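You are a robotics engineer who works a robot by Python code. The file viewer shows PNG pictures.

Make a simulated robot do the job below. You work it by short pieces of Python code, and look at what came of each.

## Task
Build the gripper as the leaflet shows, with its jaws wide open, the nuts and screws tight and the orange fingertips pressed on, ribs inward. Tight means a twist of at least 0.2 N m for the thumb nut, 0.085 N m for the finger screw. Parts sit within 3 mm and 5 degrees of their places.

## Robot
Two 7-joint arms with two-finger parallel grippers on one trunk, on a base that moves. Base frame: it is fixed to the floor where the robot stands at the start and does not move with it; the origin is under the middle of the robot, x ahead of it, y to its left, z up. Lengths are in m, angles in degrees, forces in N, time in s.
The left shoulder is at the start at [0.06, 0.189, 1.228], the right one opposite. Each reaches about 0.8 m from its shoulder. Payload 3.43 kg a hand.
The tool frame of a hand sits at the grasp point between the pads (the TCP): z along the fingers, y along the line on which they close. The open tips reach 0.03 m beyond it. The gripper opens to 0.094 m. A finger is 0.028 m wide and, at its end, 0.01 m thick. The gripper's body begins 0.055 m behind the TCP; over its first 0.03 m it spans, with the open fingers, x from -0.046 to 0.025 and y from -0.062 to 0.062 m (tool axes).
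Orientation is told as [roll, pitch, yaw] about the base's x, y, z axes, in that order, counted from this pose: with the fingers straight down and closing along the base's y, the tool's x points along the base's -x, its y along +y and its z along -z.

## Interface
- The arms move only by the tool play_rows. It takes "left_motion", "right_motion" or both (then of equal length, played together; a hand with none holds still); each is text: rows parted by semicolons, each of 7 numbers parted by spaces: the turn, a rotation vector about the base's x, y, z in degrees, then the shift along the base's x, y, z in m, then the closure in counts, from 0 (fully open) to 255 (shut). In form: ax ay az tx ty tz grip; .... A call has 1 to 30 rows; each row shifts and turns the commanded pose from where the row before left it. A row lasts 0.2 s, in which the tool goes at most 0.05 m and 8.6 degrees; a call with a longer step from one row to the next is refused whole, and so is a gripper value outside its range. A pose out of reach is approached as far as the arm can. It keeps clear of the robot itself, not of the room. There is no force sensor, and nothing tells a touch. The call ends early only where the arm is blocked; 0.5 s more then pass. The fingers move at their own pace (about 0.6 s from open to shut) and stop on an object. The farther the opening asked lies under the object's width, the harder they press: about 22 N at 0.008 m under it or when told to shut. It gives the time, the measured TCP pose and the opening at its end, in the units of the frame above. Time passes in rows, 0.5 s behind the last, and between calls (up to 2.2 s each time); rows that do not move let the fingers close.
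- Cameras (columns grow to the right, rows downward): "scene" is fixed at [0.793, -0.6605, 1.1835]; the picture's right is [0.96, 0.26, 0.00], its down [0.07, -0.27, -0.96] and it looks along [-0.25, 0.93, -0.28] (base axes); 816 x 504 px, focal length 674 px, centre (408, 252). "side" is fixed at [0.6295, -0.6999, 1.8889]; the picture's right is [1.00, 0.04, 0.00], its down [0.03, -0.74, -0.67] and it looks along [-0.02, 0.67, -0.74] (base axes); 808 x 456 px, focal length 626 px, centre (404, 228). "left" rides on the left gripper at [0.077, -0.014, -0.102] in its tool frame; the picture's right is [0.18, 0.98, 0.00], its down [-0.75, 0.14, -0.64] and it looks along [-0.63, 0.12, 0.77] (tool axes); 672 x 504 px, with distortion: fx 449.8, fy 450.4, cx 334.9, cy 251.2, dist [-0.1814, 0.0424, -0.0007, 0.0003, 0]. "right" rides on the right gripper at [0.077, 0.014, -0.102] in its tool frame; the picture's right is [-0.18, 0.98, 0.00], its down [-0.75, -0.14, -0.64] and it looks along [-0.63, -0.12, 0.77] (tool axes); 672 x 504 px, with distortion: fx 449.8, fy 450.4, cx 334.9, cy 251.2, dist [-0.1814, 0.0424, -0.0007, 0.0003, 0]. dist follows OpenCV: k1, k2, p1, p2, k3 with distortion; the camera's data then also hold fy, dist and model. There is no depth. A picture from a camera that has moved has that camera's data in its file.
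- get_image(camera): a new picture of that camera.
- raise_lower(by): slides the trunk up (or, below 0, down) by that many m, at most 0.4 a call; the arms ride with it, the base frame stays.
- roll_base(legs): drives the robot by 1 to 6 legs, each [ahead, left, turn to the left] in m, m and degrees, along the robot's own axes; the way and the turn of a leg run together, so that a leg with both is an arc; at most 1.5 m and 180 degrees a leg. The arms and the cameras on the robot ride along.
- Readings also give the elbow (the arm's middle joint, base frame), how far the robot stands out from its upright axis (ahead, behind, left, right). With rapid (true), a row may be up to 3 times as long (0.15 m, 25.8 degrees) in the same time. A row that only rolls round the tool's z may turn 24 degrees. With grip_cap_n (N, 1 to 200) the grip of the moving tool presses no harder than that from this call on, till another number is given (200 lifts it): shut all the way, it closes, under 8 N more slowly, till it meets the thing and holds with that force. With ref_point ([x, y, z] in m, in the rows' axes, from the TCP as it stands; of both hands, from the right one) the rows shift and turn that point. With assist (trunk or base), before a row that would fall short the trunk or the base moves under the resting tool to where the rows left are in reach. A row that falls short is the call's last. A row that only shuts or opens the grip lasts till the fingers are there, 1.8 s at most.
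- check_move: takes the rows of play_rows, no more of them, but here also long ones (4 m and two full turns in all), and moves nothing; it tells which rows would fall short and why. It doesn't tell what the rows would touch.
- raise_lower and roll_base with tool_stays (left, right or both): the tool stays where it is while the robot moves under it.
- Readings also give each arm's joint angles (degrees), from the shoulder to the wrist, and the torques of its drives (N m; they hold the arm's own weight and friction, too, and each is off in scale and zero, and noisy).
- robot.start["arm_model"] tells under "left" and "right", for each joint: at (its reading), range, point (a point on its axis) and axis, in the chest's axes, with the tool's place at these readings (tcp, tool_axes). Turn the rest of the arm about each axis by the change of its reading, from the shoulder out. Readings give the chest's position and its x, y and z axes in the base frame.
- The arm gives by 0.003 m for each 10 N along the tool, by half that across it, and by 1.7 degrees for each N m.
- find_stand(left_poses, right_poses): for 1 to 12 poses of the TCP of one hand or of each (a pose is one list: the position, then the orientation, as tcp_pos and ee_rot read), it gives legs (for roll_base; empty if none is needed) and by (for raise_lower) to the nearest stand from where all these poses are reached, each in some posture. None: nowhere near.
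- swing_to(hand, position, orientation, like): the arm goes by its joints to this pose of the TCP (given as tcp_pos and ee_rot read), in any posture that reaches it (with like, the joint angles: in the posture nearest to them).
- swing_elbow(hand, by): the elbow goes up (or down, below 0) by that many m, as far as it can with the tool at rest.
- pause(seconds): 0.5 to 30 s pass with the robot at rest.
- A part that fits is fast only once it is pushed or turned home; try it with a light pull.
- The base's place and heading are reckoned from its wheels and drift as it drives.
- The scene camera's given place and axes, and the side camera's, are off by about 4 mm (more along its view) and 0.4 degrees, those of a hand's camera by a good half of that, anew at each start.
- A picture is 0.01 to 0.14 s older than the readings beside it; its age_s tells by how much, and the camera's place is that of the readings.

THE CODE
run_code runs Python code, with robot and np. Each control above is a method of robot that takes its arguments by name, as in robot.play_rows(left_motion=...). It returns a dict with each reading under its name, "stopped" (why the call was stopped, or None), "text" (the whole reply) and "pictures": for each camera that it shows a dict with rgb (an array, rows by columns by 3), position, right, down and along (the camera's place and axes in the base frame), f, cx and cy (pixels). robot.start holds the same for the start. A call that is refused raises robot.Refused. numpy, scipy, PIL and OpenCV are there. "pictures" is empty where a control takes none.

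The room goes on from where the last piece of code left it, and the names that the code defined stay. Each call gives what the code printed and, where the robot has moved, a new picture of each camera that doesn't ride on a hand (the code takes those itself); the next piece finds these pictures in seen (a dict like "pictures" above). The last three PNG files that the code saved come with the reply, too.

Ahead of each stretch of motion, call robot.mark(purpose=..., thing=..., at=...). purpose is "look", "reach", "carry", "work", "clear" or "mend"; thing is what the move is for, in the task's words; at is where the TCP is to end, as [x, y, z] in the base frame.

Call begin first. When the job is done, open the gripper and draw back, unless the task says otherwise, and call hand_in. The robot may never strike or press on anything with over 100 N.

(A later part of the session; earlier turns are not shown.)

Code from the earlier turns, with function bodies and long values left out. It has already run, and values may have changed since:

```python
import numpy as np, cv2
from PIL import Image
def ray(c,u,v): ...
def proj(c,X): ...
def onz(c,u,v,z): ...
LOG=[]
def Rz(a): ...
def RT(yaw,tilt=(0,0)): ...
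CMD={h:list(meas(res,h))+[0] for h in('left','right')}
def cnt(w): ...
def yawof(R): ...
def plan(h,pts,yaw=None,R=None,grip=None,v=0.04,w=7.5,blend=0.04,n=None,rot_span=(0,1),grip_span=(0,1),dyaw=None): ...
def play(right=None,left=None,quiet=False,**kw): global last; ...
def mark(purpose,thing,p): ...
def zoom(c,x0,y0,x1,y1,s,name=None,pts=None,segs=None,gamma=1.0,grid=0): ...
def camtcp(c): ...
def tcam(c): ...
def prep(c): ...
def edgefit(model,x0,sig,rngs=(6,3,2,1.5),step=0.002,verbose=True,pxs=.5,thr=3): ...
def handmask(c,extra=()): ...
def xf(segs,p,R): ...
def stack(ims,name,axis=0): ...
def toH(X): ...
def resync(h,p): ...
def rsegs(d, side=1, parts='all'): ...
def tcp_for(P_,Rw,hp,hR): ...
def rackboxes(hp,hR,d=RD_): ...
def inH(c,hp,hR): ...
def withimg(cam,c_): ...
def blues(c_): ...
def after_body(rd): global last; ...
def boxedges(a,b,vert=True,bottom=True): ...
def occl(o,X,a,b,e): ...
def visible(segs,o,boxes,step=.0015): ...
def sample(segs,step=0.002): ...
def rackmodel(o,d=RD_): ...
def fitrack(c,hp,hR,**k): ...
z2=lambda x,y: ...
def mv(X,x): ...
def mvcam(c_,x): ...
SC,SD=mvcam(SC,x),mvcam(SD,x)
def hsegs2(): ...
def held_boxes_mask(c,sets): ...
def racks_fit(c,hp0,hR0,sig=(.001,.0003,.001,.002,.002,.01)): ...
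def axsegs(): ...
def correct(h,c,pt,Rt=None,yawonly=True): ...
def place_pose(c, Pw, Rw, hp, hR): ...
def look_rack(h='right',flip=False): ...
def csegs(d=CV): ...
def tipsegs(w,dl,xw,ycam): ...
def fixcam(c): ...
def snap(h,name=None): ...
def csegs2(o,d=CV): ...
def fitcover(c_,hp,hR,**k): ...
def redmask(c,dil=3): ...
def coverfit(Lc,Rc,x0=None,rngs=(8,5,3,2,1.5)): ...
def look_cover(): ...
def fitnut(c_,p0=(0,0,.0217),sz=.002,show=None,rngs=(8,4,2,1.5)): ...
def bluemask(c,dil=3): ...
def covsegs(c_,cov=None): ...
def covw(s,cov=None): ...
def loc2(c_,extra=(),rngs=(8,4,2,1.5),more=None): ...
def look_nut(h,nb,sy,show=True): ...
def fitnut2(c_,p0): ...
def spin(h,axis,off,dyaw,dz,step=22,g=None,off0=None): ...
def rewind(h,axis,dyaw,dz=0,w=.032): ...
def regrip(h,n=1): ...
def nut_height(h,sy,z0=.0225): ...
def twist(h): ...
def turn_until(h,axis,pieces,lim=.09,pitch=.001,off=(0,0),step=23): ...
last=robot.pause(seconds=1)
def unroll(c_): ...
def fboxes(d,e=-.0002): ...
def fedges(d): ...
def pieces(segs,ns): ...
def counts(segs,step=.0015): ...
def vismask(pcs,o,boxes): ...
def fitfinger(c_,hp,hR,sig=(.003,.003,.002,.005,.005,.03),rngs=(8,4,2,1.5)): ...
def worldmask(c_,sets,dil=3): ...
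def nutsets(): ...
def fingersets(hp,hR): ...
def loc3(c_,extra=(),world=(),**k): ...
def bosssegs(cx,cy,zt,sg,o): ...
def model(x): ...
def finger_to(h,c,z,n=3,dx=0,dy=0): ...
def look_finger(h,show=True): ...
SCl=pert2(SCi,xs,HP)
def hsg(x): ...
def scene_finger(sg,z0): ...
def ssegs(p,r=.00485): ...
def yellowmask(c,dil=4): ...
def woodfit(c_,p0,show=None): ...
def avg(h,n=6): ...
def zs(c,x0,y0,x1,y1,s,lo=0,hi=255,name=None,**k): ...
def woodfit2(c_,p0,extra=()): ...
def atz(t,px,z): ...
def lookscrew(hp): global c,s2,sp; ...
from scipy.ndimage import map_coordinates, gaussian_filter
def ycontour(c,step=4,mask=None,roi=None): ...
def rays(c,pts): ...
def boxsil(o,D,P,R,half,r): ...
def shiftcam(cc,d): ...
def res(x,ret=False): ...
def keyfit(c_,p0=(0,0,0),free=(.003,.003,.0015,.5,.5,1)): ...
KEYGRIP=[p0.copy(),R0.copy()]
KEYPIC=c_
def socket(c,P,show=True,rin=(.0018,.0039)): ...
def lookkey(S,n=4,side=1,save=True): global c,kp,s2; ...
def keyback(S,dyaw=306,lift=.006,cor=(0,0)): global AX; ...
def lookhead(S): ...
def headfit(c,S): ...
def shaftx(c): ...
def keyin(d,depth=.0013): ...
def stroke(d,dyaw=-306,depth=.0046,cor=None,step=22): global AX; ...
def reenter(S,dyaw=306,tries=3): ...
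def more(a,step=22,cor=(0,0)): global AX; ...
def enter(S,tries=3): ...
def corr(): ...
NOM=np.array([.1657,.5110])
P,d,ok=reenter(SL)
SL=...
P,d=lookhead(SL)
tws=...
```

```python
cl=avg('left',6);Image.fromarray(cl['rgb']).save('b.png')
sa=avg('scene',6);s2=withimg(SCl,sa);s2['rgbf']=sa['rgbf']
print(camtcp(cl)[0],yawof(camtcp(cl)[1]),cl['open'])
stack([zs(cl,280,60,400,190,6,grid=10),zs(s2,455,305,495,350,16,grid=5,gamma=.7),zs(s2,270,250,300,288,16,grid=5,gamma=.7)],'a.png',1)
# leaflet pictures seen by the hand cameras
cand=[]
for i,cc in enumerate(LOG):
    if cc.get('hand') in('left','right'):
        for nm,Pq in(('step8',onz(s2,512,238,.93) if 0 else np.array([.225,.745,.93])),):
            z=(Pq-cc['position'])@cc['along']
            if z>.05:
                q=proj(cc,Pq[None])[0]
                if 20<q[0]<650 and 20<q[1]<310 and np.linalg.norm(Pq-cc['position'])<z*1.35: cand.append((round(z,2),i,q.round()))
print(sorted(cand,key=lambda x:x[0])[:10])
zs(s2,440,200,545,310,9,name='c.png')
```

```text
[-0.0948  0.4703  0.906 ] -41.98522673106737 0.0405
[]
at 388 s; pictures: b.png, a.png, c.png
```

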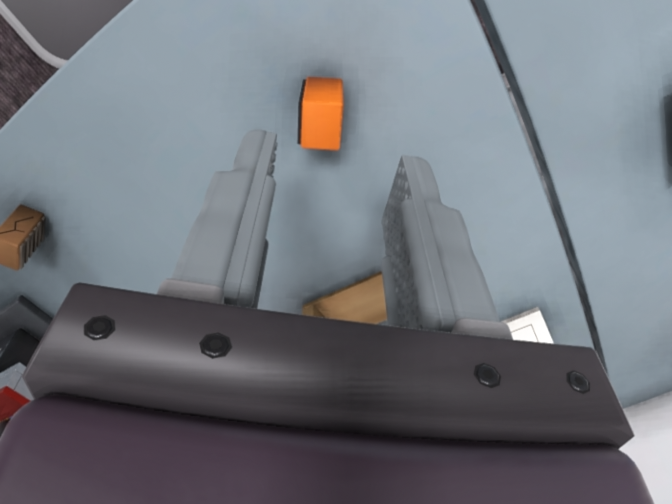

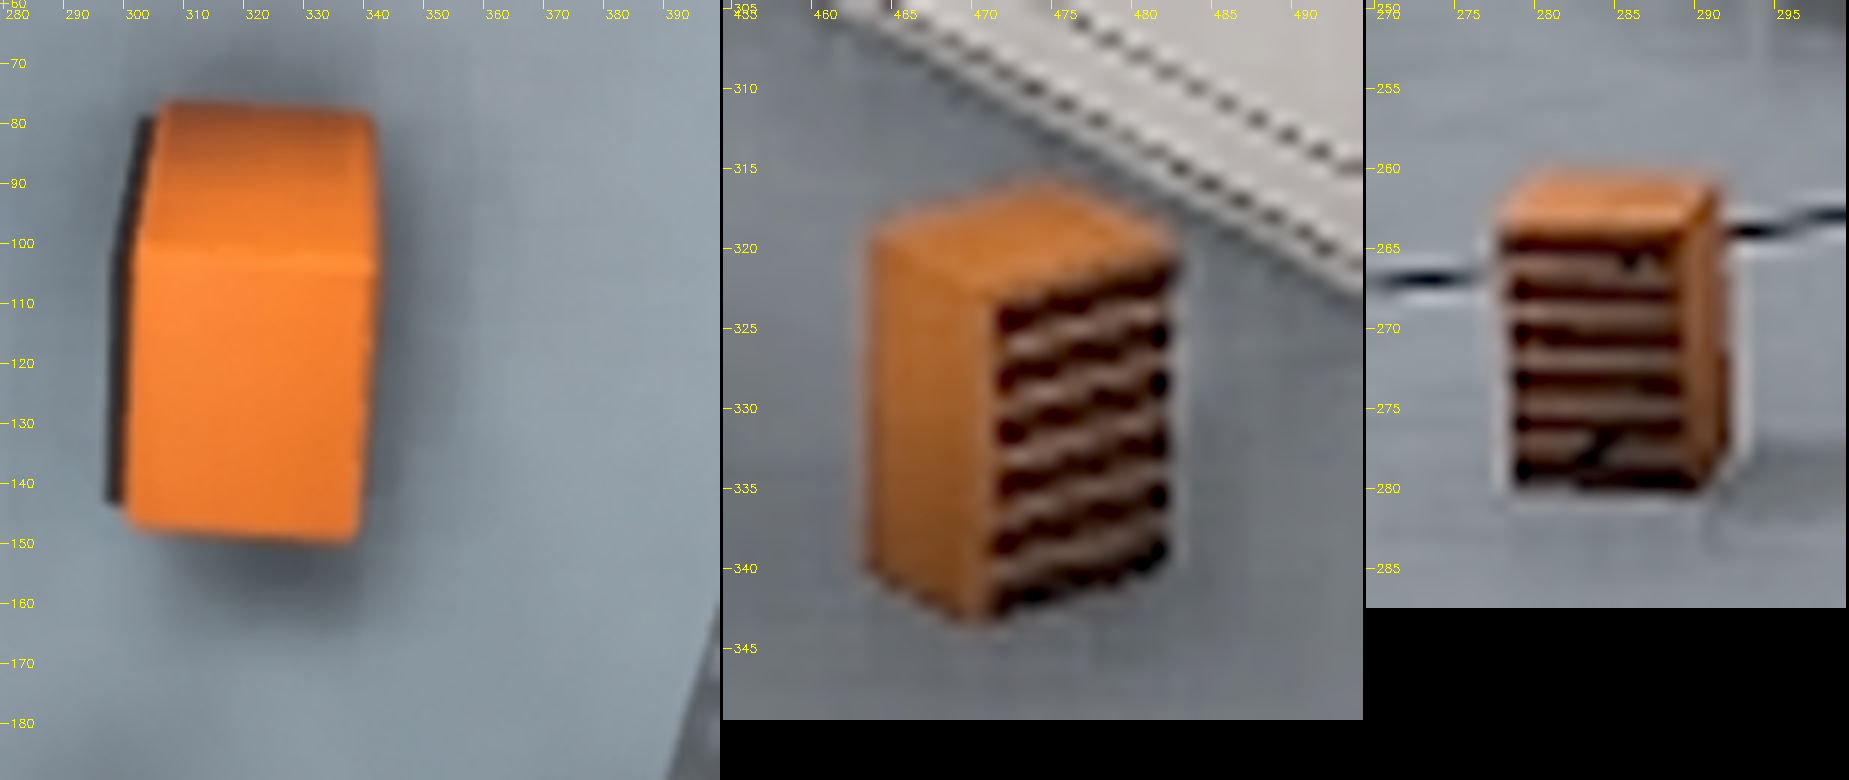

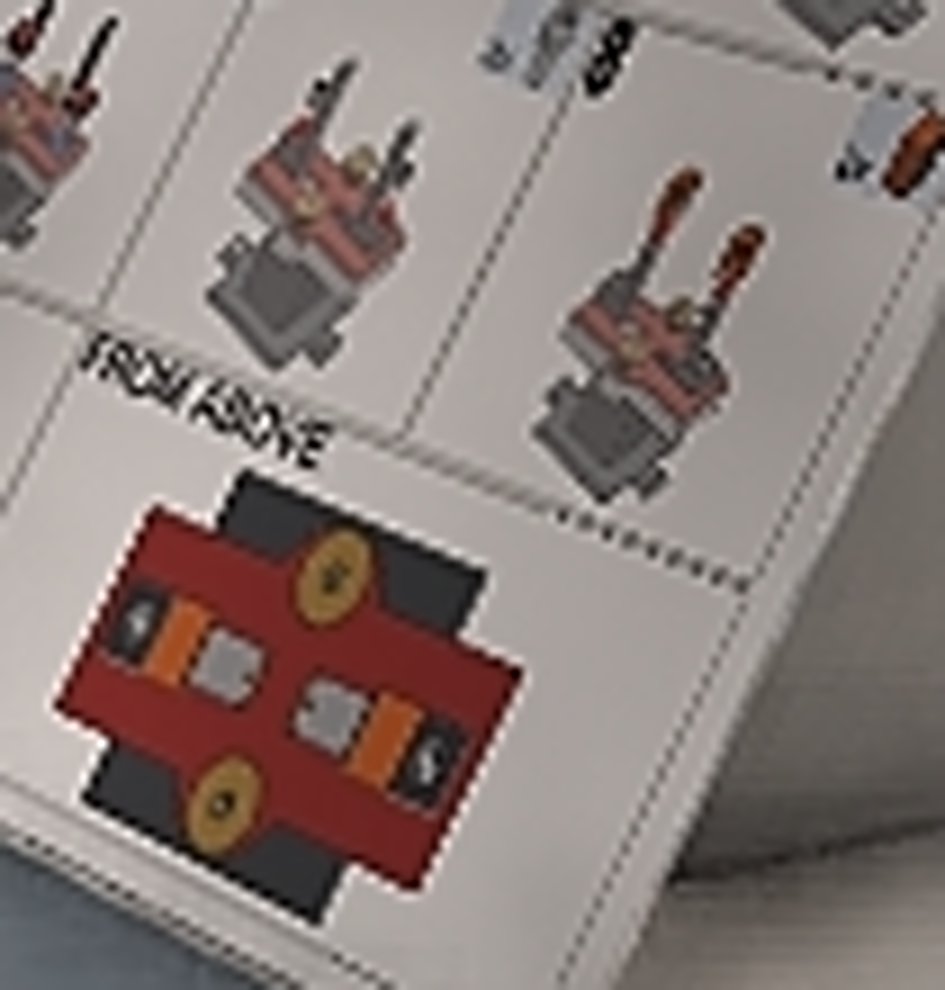

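```python
idx=[i for i,cc in enumerate(LOG) if cc.get('hand')=='right' and np.linalg.norm(camtcp(cc)[0]-[.157,.577,.964])<.006];print(idx)
cc=LOG[idx[0]];zs(cc,20,0,210,240,5,grid=10,name='a.png')
```

```text
[141]
at 388 s; pictures: a.png
```

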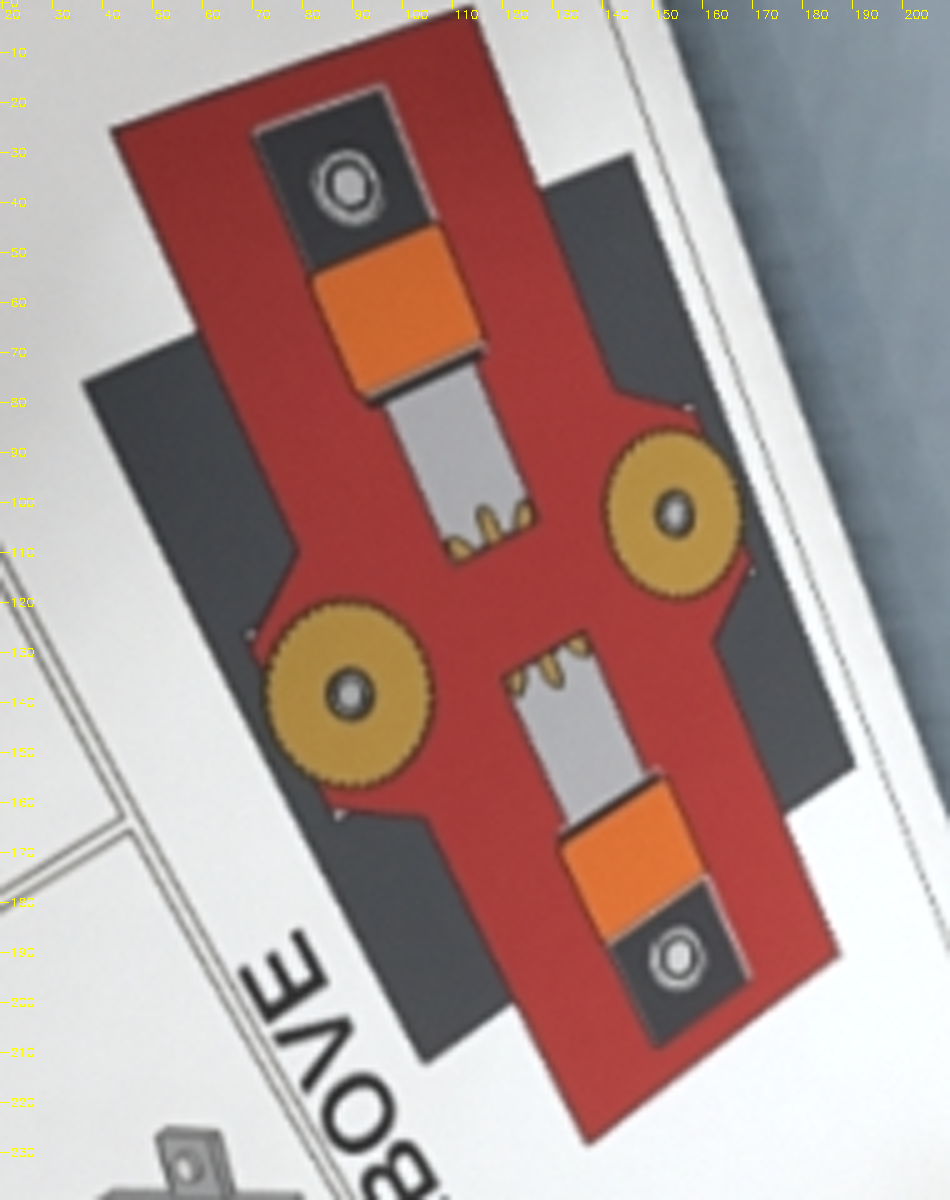

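```python
def und(cc,p):
    o,d=ray(cc,*p);return np.array([d@cc['right']/(d@cc['along']),d@cc['down']/(d@cc['along'])])
Z=lambda x,y:(x/5+20-.5,y/5-.5)
src=[Z(110,128),Z(475,3),Z(842,956),Z(588,1146),Z(350,695),Z(675,513)]
dst=[(76,27.5),(76,-27.5),(-76,-27.5),(-76,27.5),(0,30),(0,-30)]
Hm,_=cv2.findHomography(np.array([und(cc,p) for p in src]),np.array(dst,float))
def Lf(x,y):
    q=Hm@np.r_[und(cc,Z(x,y)),1];return (q[:2]/q[2]).round(1)
for nm,p in dict(c1=(110,128),c3=(842,956),nut=(350,695),screwR=(348,187),screwL=(677,958),tipR_out1=(312,276),tipR_out2=(440,223),tipR_in1=(362,402),tipR_in2=(487,343),ribR1=(372,410),ribR2=(483,357),tipL_out1=(610,944),tipL_out2=(707,877),tipL_in1=(561,847),tipL_in2=(663,779),ribL=(563,836),footR=(252,130),footL=(659,1047)).items(): print(nm,Lf(*p))
def tipsegs(o_local,d):
    a=(-d[0]/2,-d[1]/2,-d[2]);b=(d[0]/2,d[1]/2,0)
    pcs=pieces(boxedges(a,b));return pcs[vismask(pcs,o_local,[(np.array(a),np.array(b),.0003)])]
```

```text
c1 [76.  27.7]
c3 [-76.1 -27.7]
nut [-0.1 29.7]
screwR [59.3  0.4]
screwL [-59.5   0.3]
tipR_out1 [50.7 10.2]
tipR_out2 [ 50.7 -10.5]
tipR_in1 [33.5 10.6]
tipR_in2 [ 33.6 -10.5]
ribR1 [32.   9.7]
ribR2 [32.2 -9.1]
tipL_out1 [-51.3   9.7]
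tipL_out2 [-51.3 -10.3]
tipL_in1 [-34.4  10.3]
tipL_in2 [-34.1 -10. ]
ribL [-33.2   9.3]
footR [70.1 10.1]
footL [-69.8   9.6]
at 388 s; pictures: none, as the robot has not moved
```

```python
# tip frame: origin top centre of the orange body, +x toward the ribs, z up
TD=np.array([.0170,.0204,.032])
def tipmodel(o_local,d=TD,ribs=True):
    a=np.array((-d[0]/2,-d[1]/2,-d[2]));b=np.array((d[0]/2,d[1]/2,0))
    e=boxedges(a,b);pcs=pieces(e,[6]*len(e));pcs=pcs.reshape(len(e),6,2,3)[:,1:5].reshape(-1,2,3)
    return pcs,vismask(pcs,o_local,[(a,b,-.0003)])
def fittip(cam,P0,yaw0,mask=None,sig=(.004,.004,.002,5,.0003,.0003,.001),rngs=(10,5,2,1.5)):
    prep(cam);ol=Rz(-yaw0)@(cam['position']-P0);_,ok=tipmodel(ol)
    def sg(x): return xf(tipmodel(ol,x[4:7])[0][ok],x[:3],Rz(x[3]))
    x=edgefit(lambda x:[(cam,sg(x),mask)],np.r_[P0,yaw0,TD],sig,rngs=rngs,step=.0012)
    print('tip',x.round(4),'sd',edgefit.sd.round(4));return x,sg(x)
P0=onz(cl,320.5,125.5,.834);print(P0)
xl,sg_=fittip(cl,P0,-48,handmask(cl))
a=zoom(cl,280,60,380,170,7,segs=sg_)
# right tip from an earlier right-hand picture
cr=LOG[135];P1=onz(cr,640,225,.8345);print(P1)
cands=[i for i,cc in enumerate(LOG) if cc.get('hand')=='right' and (np.array([.302,.604,.83])-cc['position'])@cc['along']>.1 and 20<proj(cc,np.array([[.302,.604,.83]]))[0][0]<650 and 20<proj(cc,np.array([[.302,.604,.83]]))[0][1]<280];print(cands)
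cr=LOG[[i for i in cands if i>120][0]];xr,sg2=fittip(cr,np.array([.302,.604,.8345]),0,handmask(cr),rngs=(14,7,3,1.5))
q=proj(cr,xr[None,:3])[0].astype(int)
stack([a,zoom(cr,q[0]-50,q[1]-65,q[0]+50,q[1]+45,7,segs=sg2)],'a.png',1)
```

```text
[-0.0907  0.4667  0.834 ]
n 89 of 96 rms px 0.40
tip [ -0.09     0.4662   0.8346 -42.0557   0.0169   0.0205   0.0323] sd [0.0004 0.0005 0.0015 0.575  0.0002 0.0002 0.0007]
[0.3119 0.6181 0.8345]
[1, 7, 8, 12, 26, 27, 28, 29, 30, 31, 32, 33, 34, 42, 48, 50, 53, 56, 58, 70, 102, 103, 104, 105, 109, 118, 123, 125, 127, 129, 131, 133, 151, 153, 154, 155, 157, 204, 210, 216, 222, 228, 230]
n 95 of 96 rms px 0.31
tip [0.3032 0.6047 0.8361 2.7112 0.0172 0.0205 0.0326] sd [0.0005 0.0008 0.0016 0.6051 0.0002 0.0002 0.0007]
at 388 s; pictures: a.png
```

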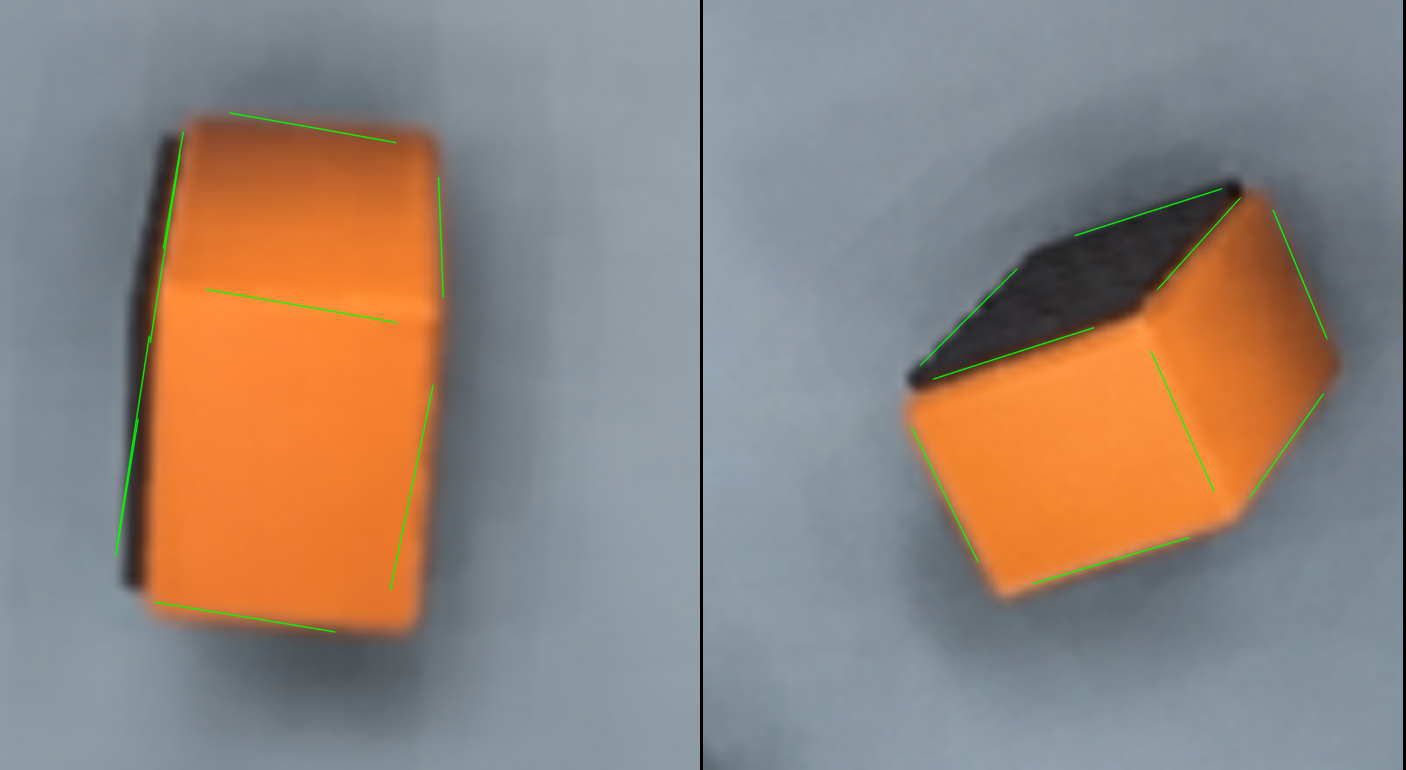

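```python
def orangecam(cam):
    im=cam.get('rgbf',cam['rgb']).astype(float);o=im[...,0]-im[...,2];ref=cv2.dilate(o.astype(np.float32),np.ones((7,7)));g=np.clip(o/np.maximum(ref,70),0,1)*200
    d={k:v for k,v in cam.items() if k in('position','right','down','along','f','cx','cy','fy','dist','model','hand','open')};d['rgb']=np.repeat(g[...,None],3,2).astype(np.uint8);prep(d);return d
def tipsil(ol,d=TD,ins=.00025):
    a=np.array((-d[0]/2,-d[1]/2,-d[2]));b=np.array((d[0]/2,d[1]/2,0));vis={(k,s):(ol[k]>b[k] if s else ol[k]<a[k]) for k in range(3) for s in(0,1)};vis[(0,1)]=False;out=[]
    for k in range(3):
        i,j=[m for m in range(3) if m!=k]
        for si in(0,1):
            for sj in(0,1):
                if vis[(i,si)]!=vis[(j,sj)]:
                    p=np.zeros((2,3));p[:,i]=(a[i]+ins,b[i]-ins)[si];p[:,j]=(a[j]+ins,b[j]-ins)[sj];p[:,k]=a[k]+.002,b[k]-.002;out.append(p)
    return out
def fittip(cam,P0,yaw0,mask=None,sig=(.004,.004,.002,5,.0002,.0002,.0007),rngs=(10,5,2,1.5)):
    oc=orangecam(cam);ol=Rz(-yaw0)@(cam['position']-P0)
    def sg(x): return xf(tipsil(ol,x[4:7]),x[:3],Rz(x[3]))
    x=edgefit(lambda x:[(oc,sg(x),mask)],np.r_[P0,yaw0,TD],sig,rngs=rngs,step=.001)
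    print('tip',x.round(4),'sd',edgefit.sd.round(4));return x,sg(x)
xl,sg_=fittip(cl,np.array([-.0905,.4665,.834]),-36,handmask(cl))
a=zoom(cl,280,60,380,170,7,segs=sg_)
xr,sg2=fittip(cr,np.array([.3025,.6045,.835]),2,handmask(cr))
stack([a,zoom(cr,q[0]-50,q[1]-65,q[0]+50,q[1]+45,7,segs=sg2)],'a.png',1)
```

```text
n 112 of 112 rms px 0.27
tip [ -0.0923   0.4647   0.8411 -35.6656   0.0173   0.0206   0.0329] sd [0.0003 0.0005 0.0012 0.5552 0.0001 0.0002 0.0006]
n 114 of 114 rms px 0.37
tip [0.304  0.6026 0.8396 5.9908 0.0174 0.0205 0.0323] sd [0.0005 0.0007 0.0017 0.8912 0.0002 0.0002 0.0006]
at 388 s; pictures: a.png
```

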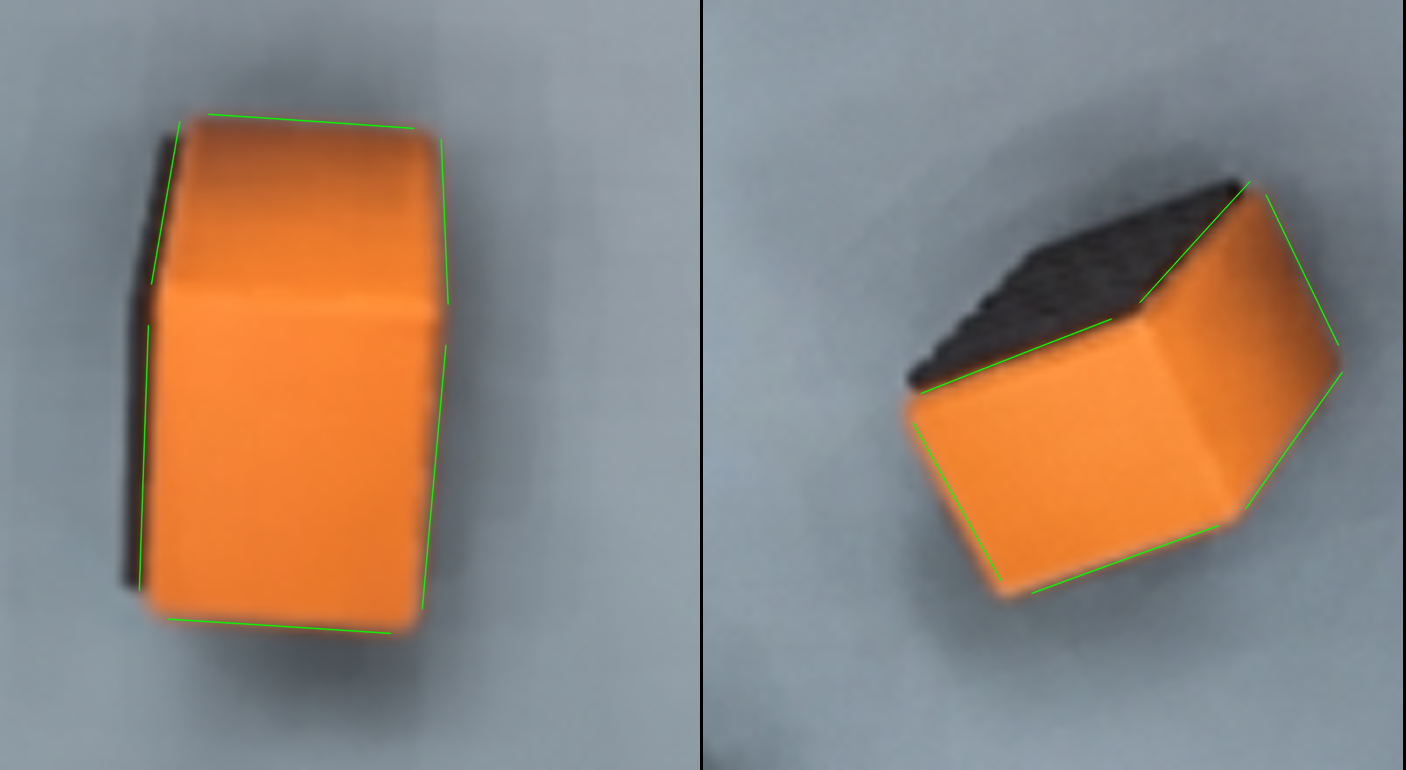

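```python
def orangecam(cam):
    im=cam.get('rgbf',cam['rgb']).astype(float);o=np.clip(im[...,0]-im[...,2]+12,0,None);ref=cv2.dilate(o.astype(np.float32),np.ones((7,7)));g=np.clip(o/np.maximum(ref,70),0,1)
    d={k:v for k,v in cam.items() if k in('position','right','down','along','f','cx','cy','fy','dist','model','hand','open')};d['rgb']=np.repeat((g*200)[...,None],3,2).astype(np.uint8)
    d['lab']=gaussian_filter(np.repeat((g*200)[...,None],3,2),(.6,.6,0));return d
sgm=(.004,.004,.001,5,.0006,.0006,.001)
xl,sg_=fittip(cl,np.array([-.0905,.4665,.834]),-36,handmask(cl),sig=sgm)
a=zoom(cl,280,60,380,170,7,segs=sg_)
xr,sg2=fittip(cr,np.array([.3025,.6045,.8345]),2,handmask(cr),sig=sgm)
stack([a,zoom(cr,q[0]-50,q[1]-65,q[0]+50,q[1]+45,7,segs=sg2)],'a.png',1)
for i in(125,129,133,151,153,109,118):
    try: fittip(LOG[i],np.array([.3025,.6045,.8345]),3,handmask(LOG[i]),sig=sgm)
    except Exception as e: print(i,e)
```

```text
n 112 of 112 rms px 0.17
tip [ -0.0908   0.4669   0.8346 -35.4596   0.0172   0.0214   0.033 ] sd [0.0003 0.0004 0.001  0.4922 0.0001 0.0003 0.0008]
n 114 of 114 rms px 0.09
tip [0.3026 0.6053 0.835  4.6027 0.0175 0.0213 0.033 ] sd [0.0003 0.0005 0.001  0.6562 0.0002 0.0003 0.0006]
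n 112 of 112 rms px 0.09
tip [0.3026 0.6053 0.835  4.6854 0.0175 0.0213 0.033 ] sd [0.0003 0.0005 0.001  0.6579 0.0002 0.0003 0.0006]
n 112 of 112 rms px 0.09
tip [0.3029 0.6042 0.835  4.5023 0.0176 0.0213 0.033 ] sd [0.0003 0.0005 0.001  0.6413 0.0002 0.0003 0.0006]
n 112 of 112 rms px 0.08
tip [0.3038 0.6032 0.8349 4.6011 0.0174 0.0212 0.0329] sd [0.0003 0.0005 0.001  0.6221 0.0002 0.0003 0.0006]
n 112 of 112 rms px 0.22
tip [0.3047 0.6072 0.8348 2.4619 0.018  0.0214 0.0325] sd [0.0008 0.0005 0.001  0.8178 0.0003 0.0003 0.0006]
n 95 of 112 rms px 0.19
tip [0.3057 0.6079 0.8347 2.4554 0.0177 0.0216 0.0321] sd [0.001  0.0007 0.0009 0.9382 0.0005 0.0003 0.0006]
n 112 of 112 rms px 0.16
tip [0.3036 0.6077 0.835  3.9819 0.0179 0.0214 0.0326] sd [0.0006 0.0007 0.0009 0.6163 0.0002 0.0002 0.0005]
n 112 of 112 rms px 0.17
tip [0.3042 0.6095 0.8349 3.9261 0.0179 0.0213 0.0327] sd [0.0006 0.0007 0.0009 0.6217 0.0002 0.0002 0.0005]
at 388 s; pictures: a.png
```

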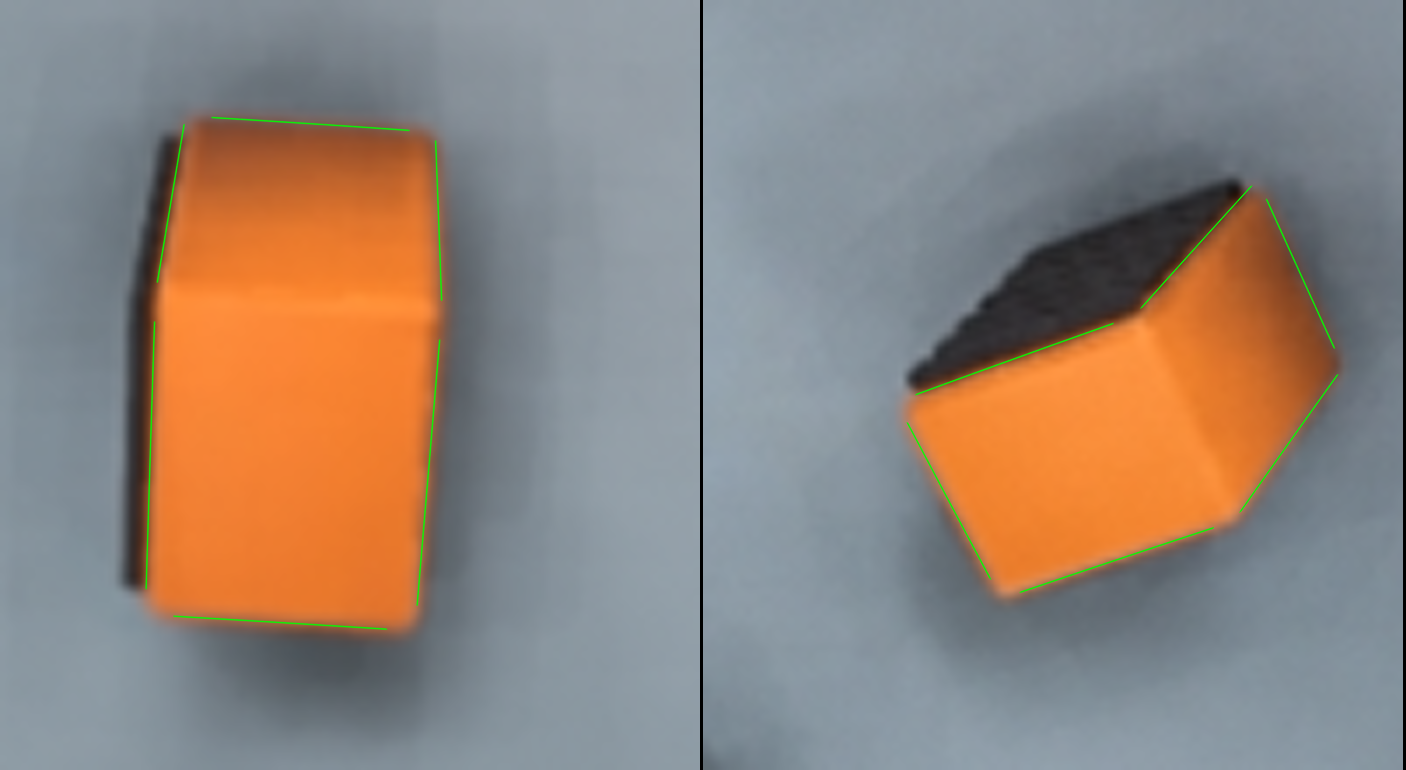

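```python
TD=np.array([.0173,.0212,.0329])
p0,R0,g=CMD['right']
hov=KEYGRIP[0]+[0,-.0008,.043]
mark('carry','hex key back to its block',hov)
sq=[(p0+[0,0,.001],Rz(5)@R0,g),(p0+[0,0,.004],Rz(6)@R0,g),(p0+[0,0,.011],Rz(6)@R0,g)]
keep=CMD['right'];CMD['right']=list(sq[-1]);p1=sq[-1][0]
sq+=plan('right',[p1+[-.003,.045,.02],[.33,.66,1.035],hov+[-.008,-.008,.03],hov],dyaw=90-yawof(sq[-1][1]),R=RT(90),w=20,v=.035,blend=.035);CMD['right']=keep
print(len(sq))
play(right=sq,rapid=True)
c_=avg('right',4)
sa=avg('scene',4);s2=withimg(SC,sa);s2['rgbf']=sa['rgbf']
stack([zs(KEYPIC,305,55,365,110,10,grid=10),zs(c_,305,55,365,110,10,grid=10),zs(s2,600,305,640,342,15,0,230,grid=5)],'a.png',1)
```

```text
19
right cmd [0.4355 0.7497 0.9632] yaw 90.0 meas-cmd mm [ 1.2  0.9 -1.3] deg [-0.1 -0.3  0.3] open 0.02 q [1.8, 65.7, 13.6, 49.4, -0.3, 51.4, -92.7] tq [0.09, -21.89, -13.32, -5.1, -0.08, 0.05, 0.13] chestz 1.2478
at 393 s; pictures: scene, side, a.png
```

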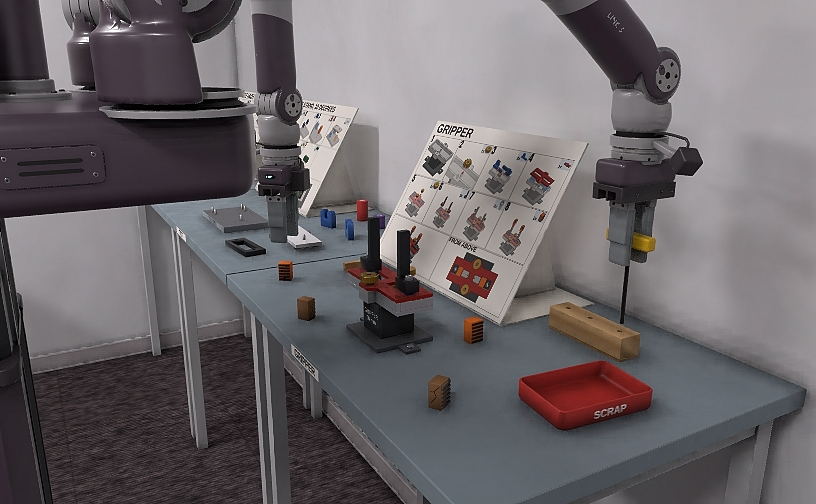

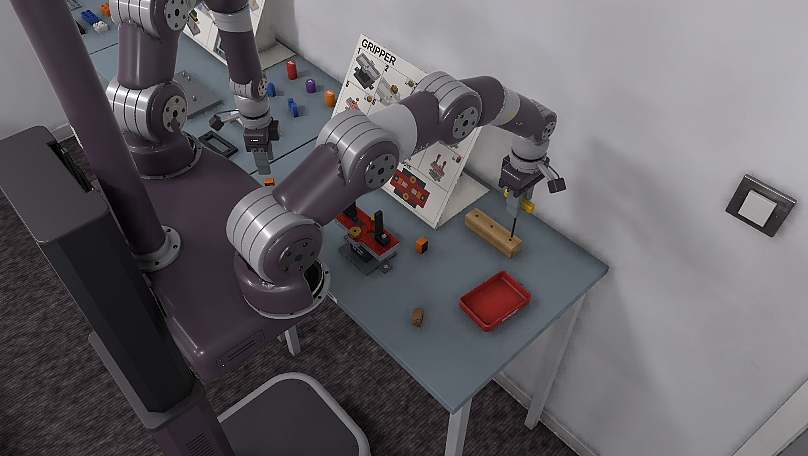

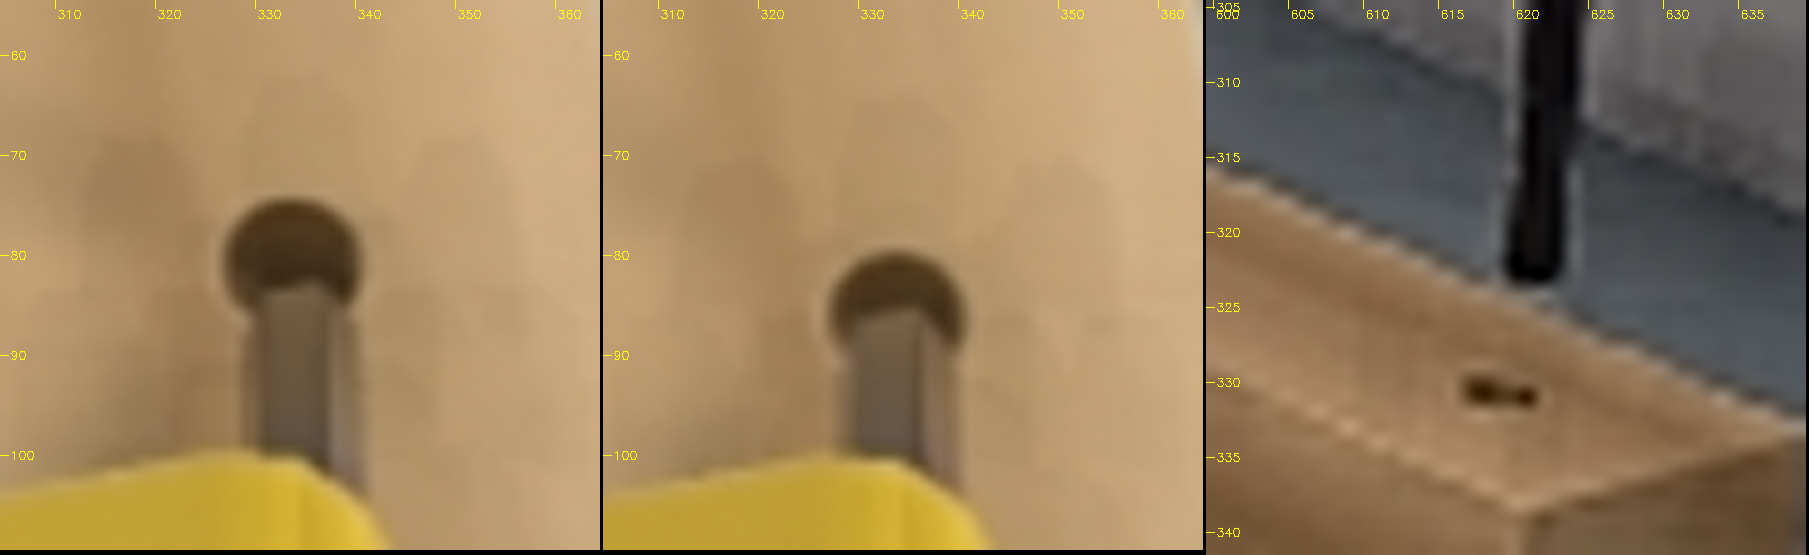

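```python
t=tcam(c_);hT=atz(t,(333.9,86),.128);kT=atz(t,(333.8,90.4),.1175);d=camtcp(c_)[1]@(hT-kT);print(hT*1e3,kT*1e3,d*1e3)
p0=CMD['right'][0].copy()
play(right=plan('right',[p0+[d[0],d[1],d[2]+.002]],n=3))
c_=avg('right',4)
sa=avg('scene',4);s2=withimg(SC,sa);s2['rgbf']=sa['rgbf']
stack([zs(c_,305,55,365,110,10,grid=10),zs(s2,600,305,640,342,15,0,230,grid=5)],'a.png',1)
```

```text
[ -2.3778  -1.6981 128.    ] [ -1.     -1.466 117.5  ] [ -1.3586   0.1991 -10.5032]
right cmd [0.4341 0.7499 0.9547] yaw 90.0 meas-cmd mm [ 1.4  2.7 -2.6] deg [-0.1 -0.3  0.3] open 0.02 q [1.5, 67.4, 13.3, 48.1, -0.3, 51.2, -92.4] tq [0.32, -22.68, -13.11, -4.97, -0.09, -0.06, 0.12] chestz 1.2478
at 394 s; pictures: scene, side, a.png
```

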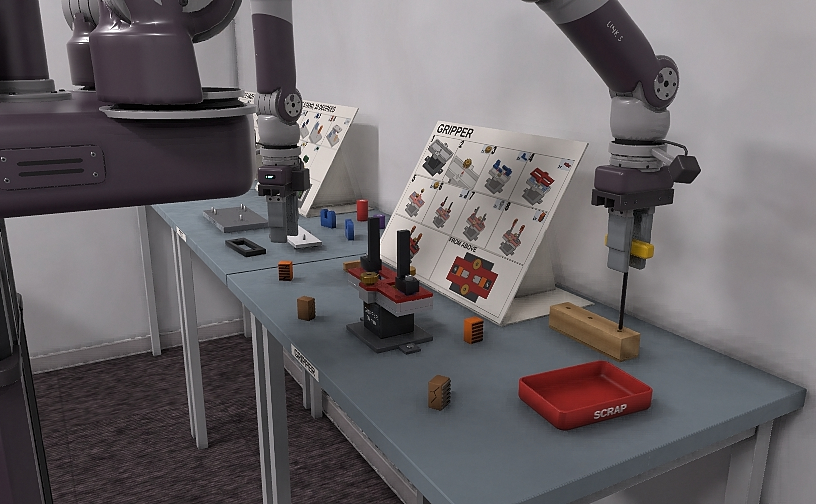

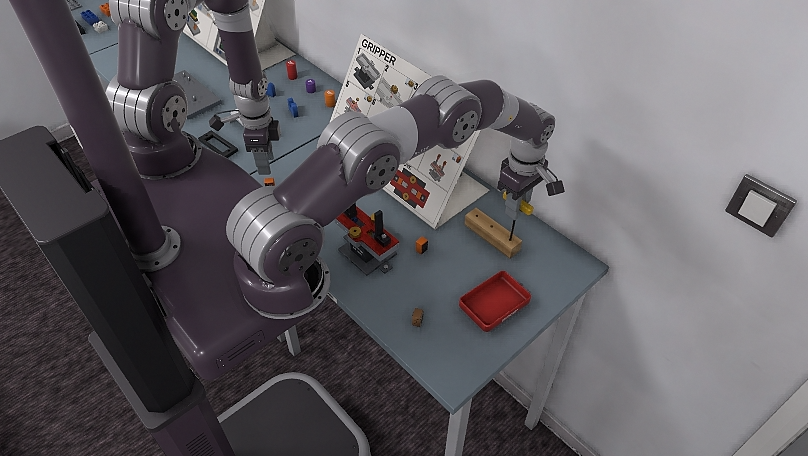

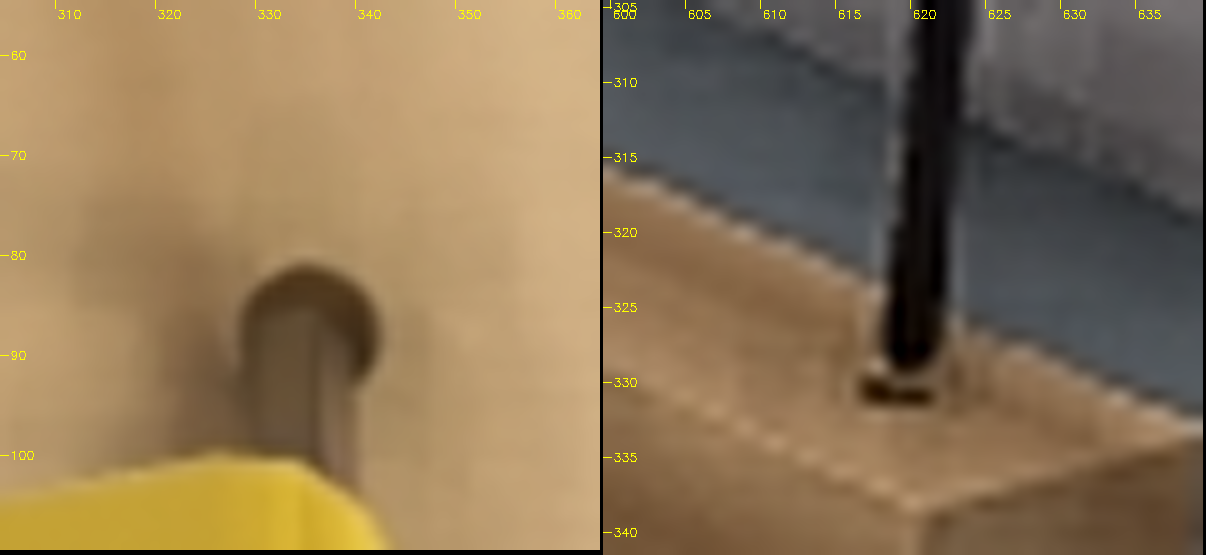

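```python
hT=atz(t,(335.5,87.7),.120);d=camtcp(c_)[1]@(hT-kT);print(d*1e3)
p0=CMD['right'][0].copy();R0=CMD['right'][1];e=np.array([d[0],d[1],0])
play(right=[(p0+e+[0,0,-.0005],R0,255),(p0+e+[0,0,-.002],R0,255),(p0+e+[0,0,-.0055],R0,255)])
c_=avg('right',4)
sa=avg('scene',4);s2=withimg(SC,sa);s2['rgbf']=sa['rgbf']
stack([zs(c_,305,55,365,110,10,grid=10),zs(s2,600,305,640,342,15,0,230,grid=5)],'a.png',1)
```

```text
[ 0.3644 -0.9294 -2.4966]
right cmd [0.4345 0.749  0.9492] yaw 90.0 meas-cmd mm [-1.2  2.1 -2.9] deg [ 0.  -0.3  0.3] open 0.02 q [1.5, 67.9, 13.6, 48.1, -0.3, 50.4, -92.3] tq [0.36, -22.11, -13.07, -4.98, -0.08, -0.03, 0.1] chestz 1.2478
at 395 s; pictures: scene, side, a.png
```

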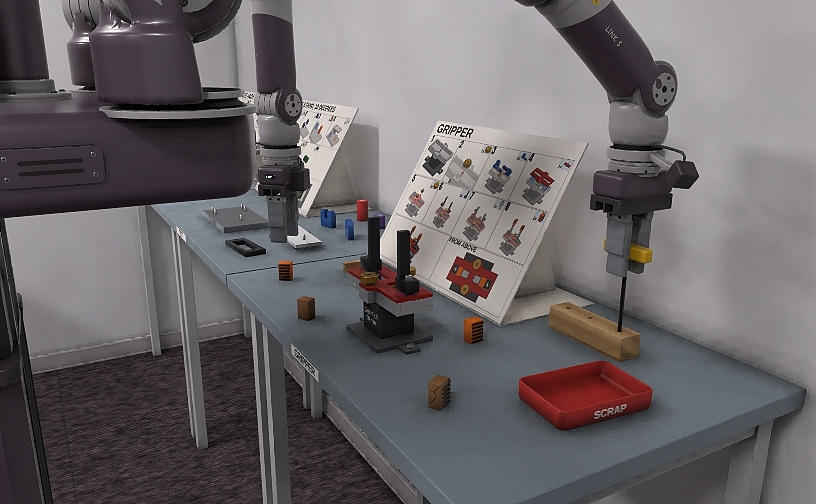

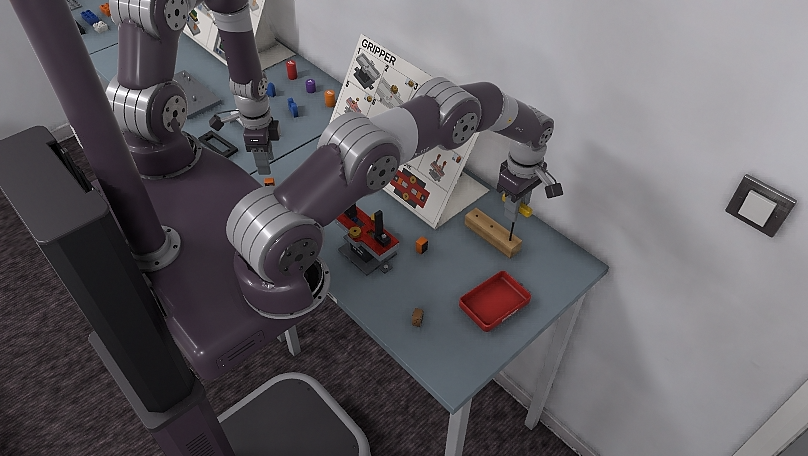

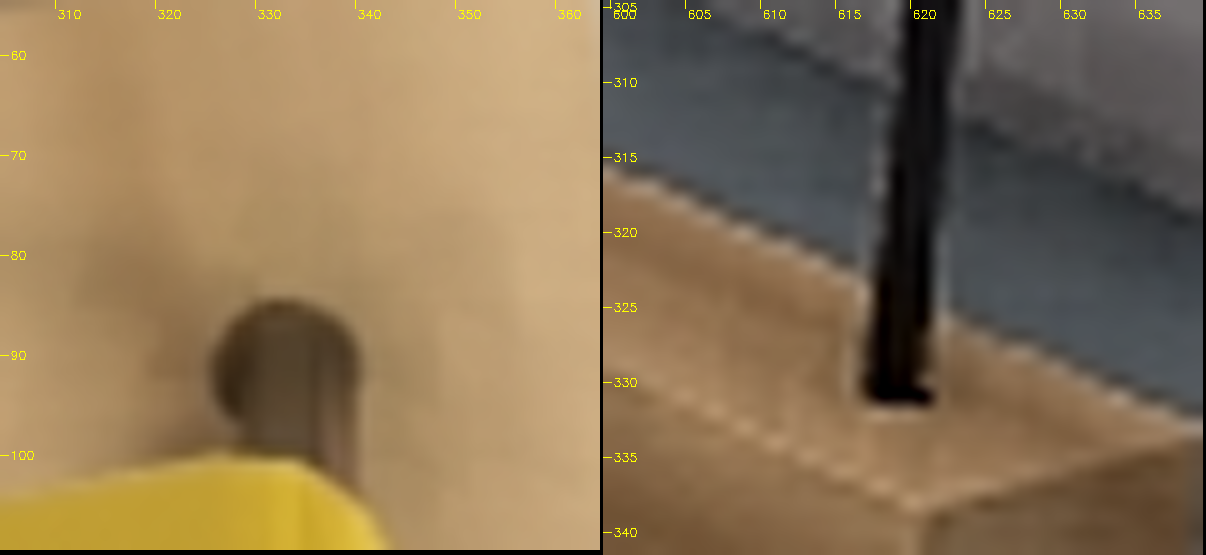

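```python
p0=CMD['right'][0].copy();tg=p0+[-.0004,.0006,-.0265]
mark('carry','hex key back to its block',tg)
play(right=plan('right',[tg],n=5))
print(last['right_joint torques'])
if last['right_joint torques'][1]<-19:
    mark('clear','hex key',tg+[0,0,.055])
    play(right=[(tg,R0,cnt(.036))],quiet=True)
    hov=np.array([.303,.6048,.835+.03+.022])
    mark('reach','right orange fingertip',hov)
    play(right=plan('right',[tg+[0,0,.058],[.385,.69,.985],hov+[.012,.004,.04],hov],yaw=94.5,grip=.04,blend=.025,rot_span=(.3,1)))
    c_=avg('right',4);xr,sg2=fittip(c_,np.array([.303,.6048,.835]),4.5,handmask(c_),sig=(.004,.004,.002,3,.0001,.0001,.0003))
    print(camtcp(c_)[0],yawof(camtcp(c_)[1]))
    zoom(c_,250,30,430,200,5,'a.png',segs=sg2)
```

```text
right cmd [0.4341 0.7496 0.9227] yaw 90.0 meas-cmd mm [-3.5  2.4 -1.9] deg [-0.1 -0.7  0.2] open 0.02 q [1.1, 71.9, 13.2, 45.5, -1.0, 49.2, -91.5] tq [-1.75, -22.05, -12.09, -4.19, 0.44, 0.03, 0.07] chestz 1.2478
[-1.75, -22.05, -12.09, -4.19, 0.44, 0.03, 0.07]
right cmd [0.303  0.6048 0.887 ] yaw 94.5 meas-cmd mm [-1.7  1.8 -3.3] deg [-0.27 -0.32  0.3 ] open 0.0401 q [-16.4, 50.4, 34.3, 74.8, -0.7, 20.8, -78.5] tq [0.6, -18.09, -10.46, -2.52, -0.02, -0.03, 0.04] chestz 1.2494
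n 116 of 116 rms px 0.26
tip [0.3059 0.6047 0.8384 3.7766 0.0173 0.0213 0.0329] sd [0.0005 0.0001 0.001  0.3511 0.0001 0.0001 0.0003]
[0.3023 0.6053 0.8829] 94.8445319205503
at 399 s; pictures: scene, side, a.png
```

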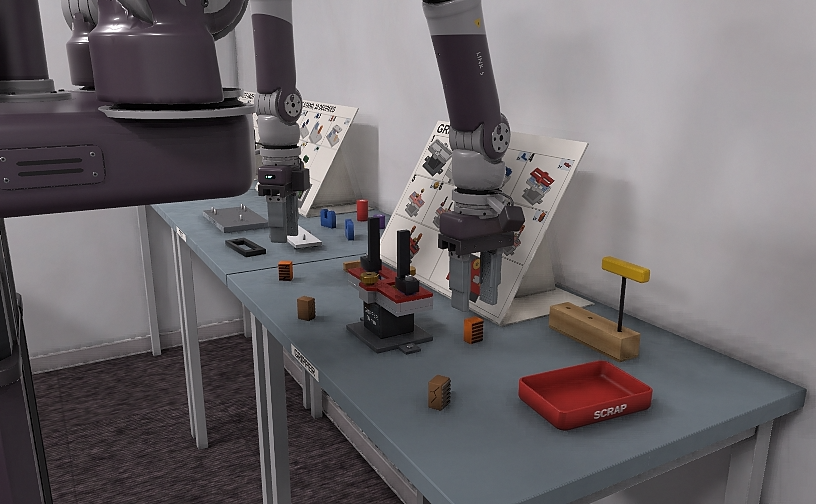

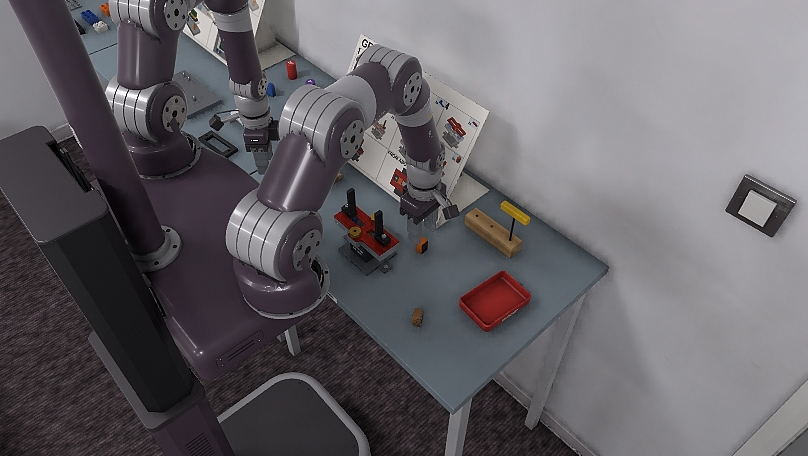

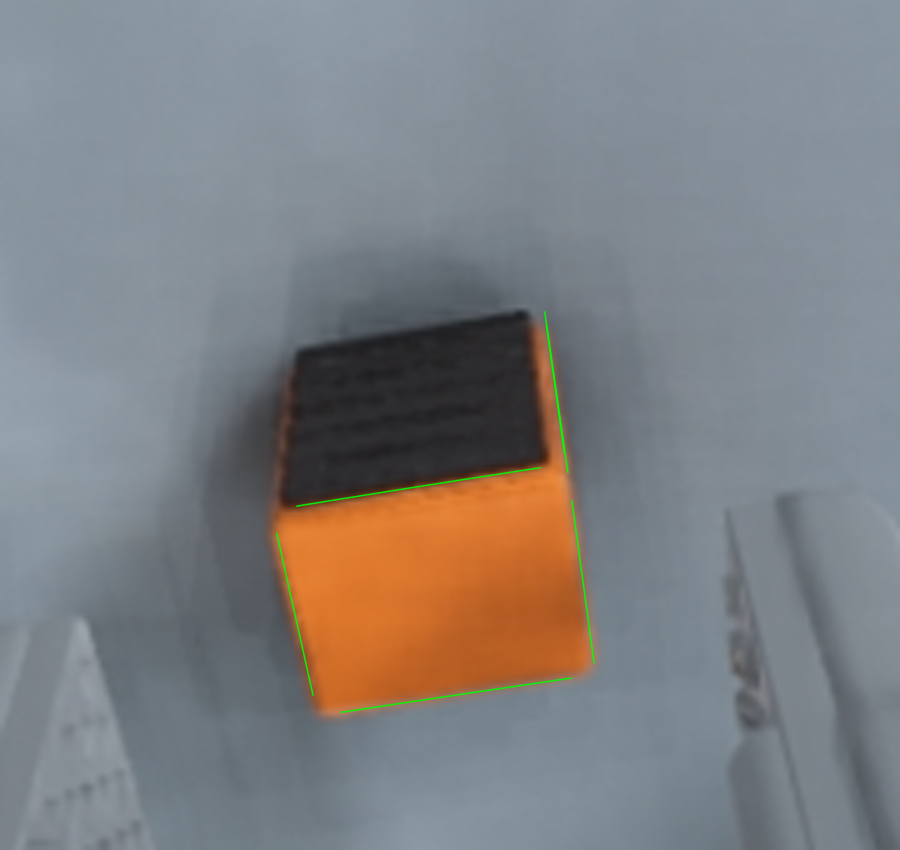

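```python
resync('right',camtcp(c_)[0]);tg=np.array([.3025,.6047,.847])
mark('reach','right orange fingertip',tg)
play(right=plan('right',[tg],R=Rz(-.6)@CMD['right'][1],v=.02,grip=.032))
c_=avg('right',4);pT,RTc=camtcp(c_);xr,sg2=fittip(c_,np.array([.3038,.6047,.835]),4,handmask(c_),sig=(.004,.004,.0007,3,.0001,.0001,.0003))
print('in tool',RTc.T@(xr[:3]-pT)*1e3,yawof(RTc))
sa=avg('scene',4);s2=withimg(SCl,sa);s2['rgbf']=sa['rgbf']
stack([zoom(c_,250,80,430,260,4,segs=sg2),zs(s2,440,290,510,355,11,grid=5,gamma=.7)],'a.png',1)
```

```text
right cmd [0.3025 0.6047 0.847 ] yaw 93.9 meas-cmd mm [1.1 2.5 1.9] deg [-0.2  -0.01  0.1 ] open 0.0317 q [-16.1, 56.5, 34.1, 70.5, 0.0, 19.1, -78.6] tq [0.93, -17.71, -10.29, -2.63, -0.08, 0.03, 0.12] chestz 1.2494
n 108 of 116 rms px 0.32
tip [0.3042 0.6055 0.8358 3.5471 0.0174 0.0212 0.0329] sd [0.0004 0.0001 0.0006 0.3152 0.0001 0.0001 0.0003]
in tool [ 1.9286  0.9669 13.9655] 93.95877396392409
at 400 s; pictures: scene, side, a.png
```

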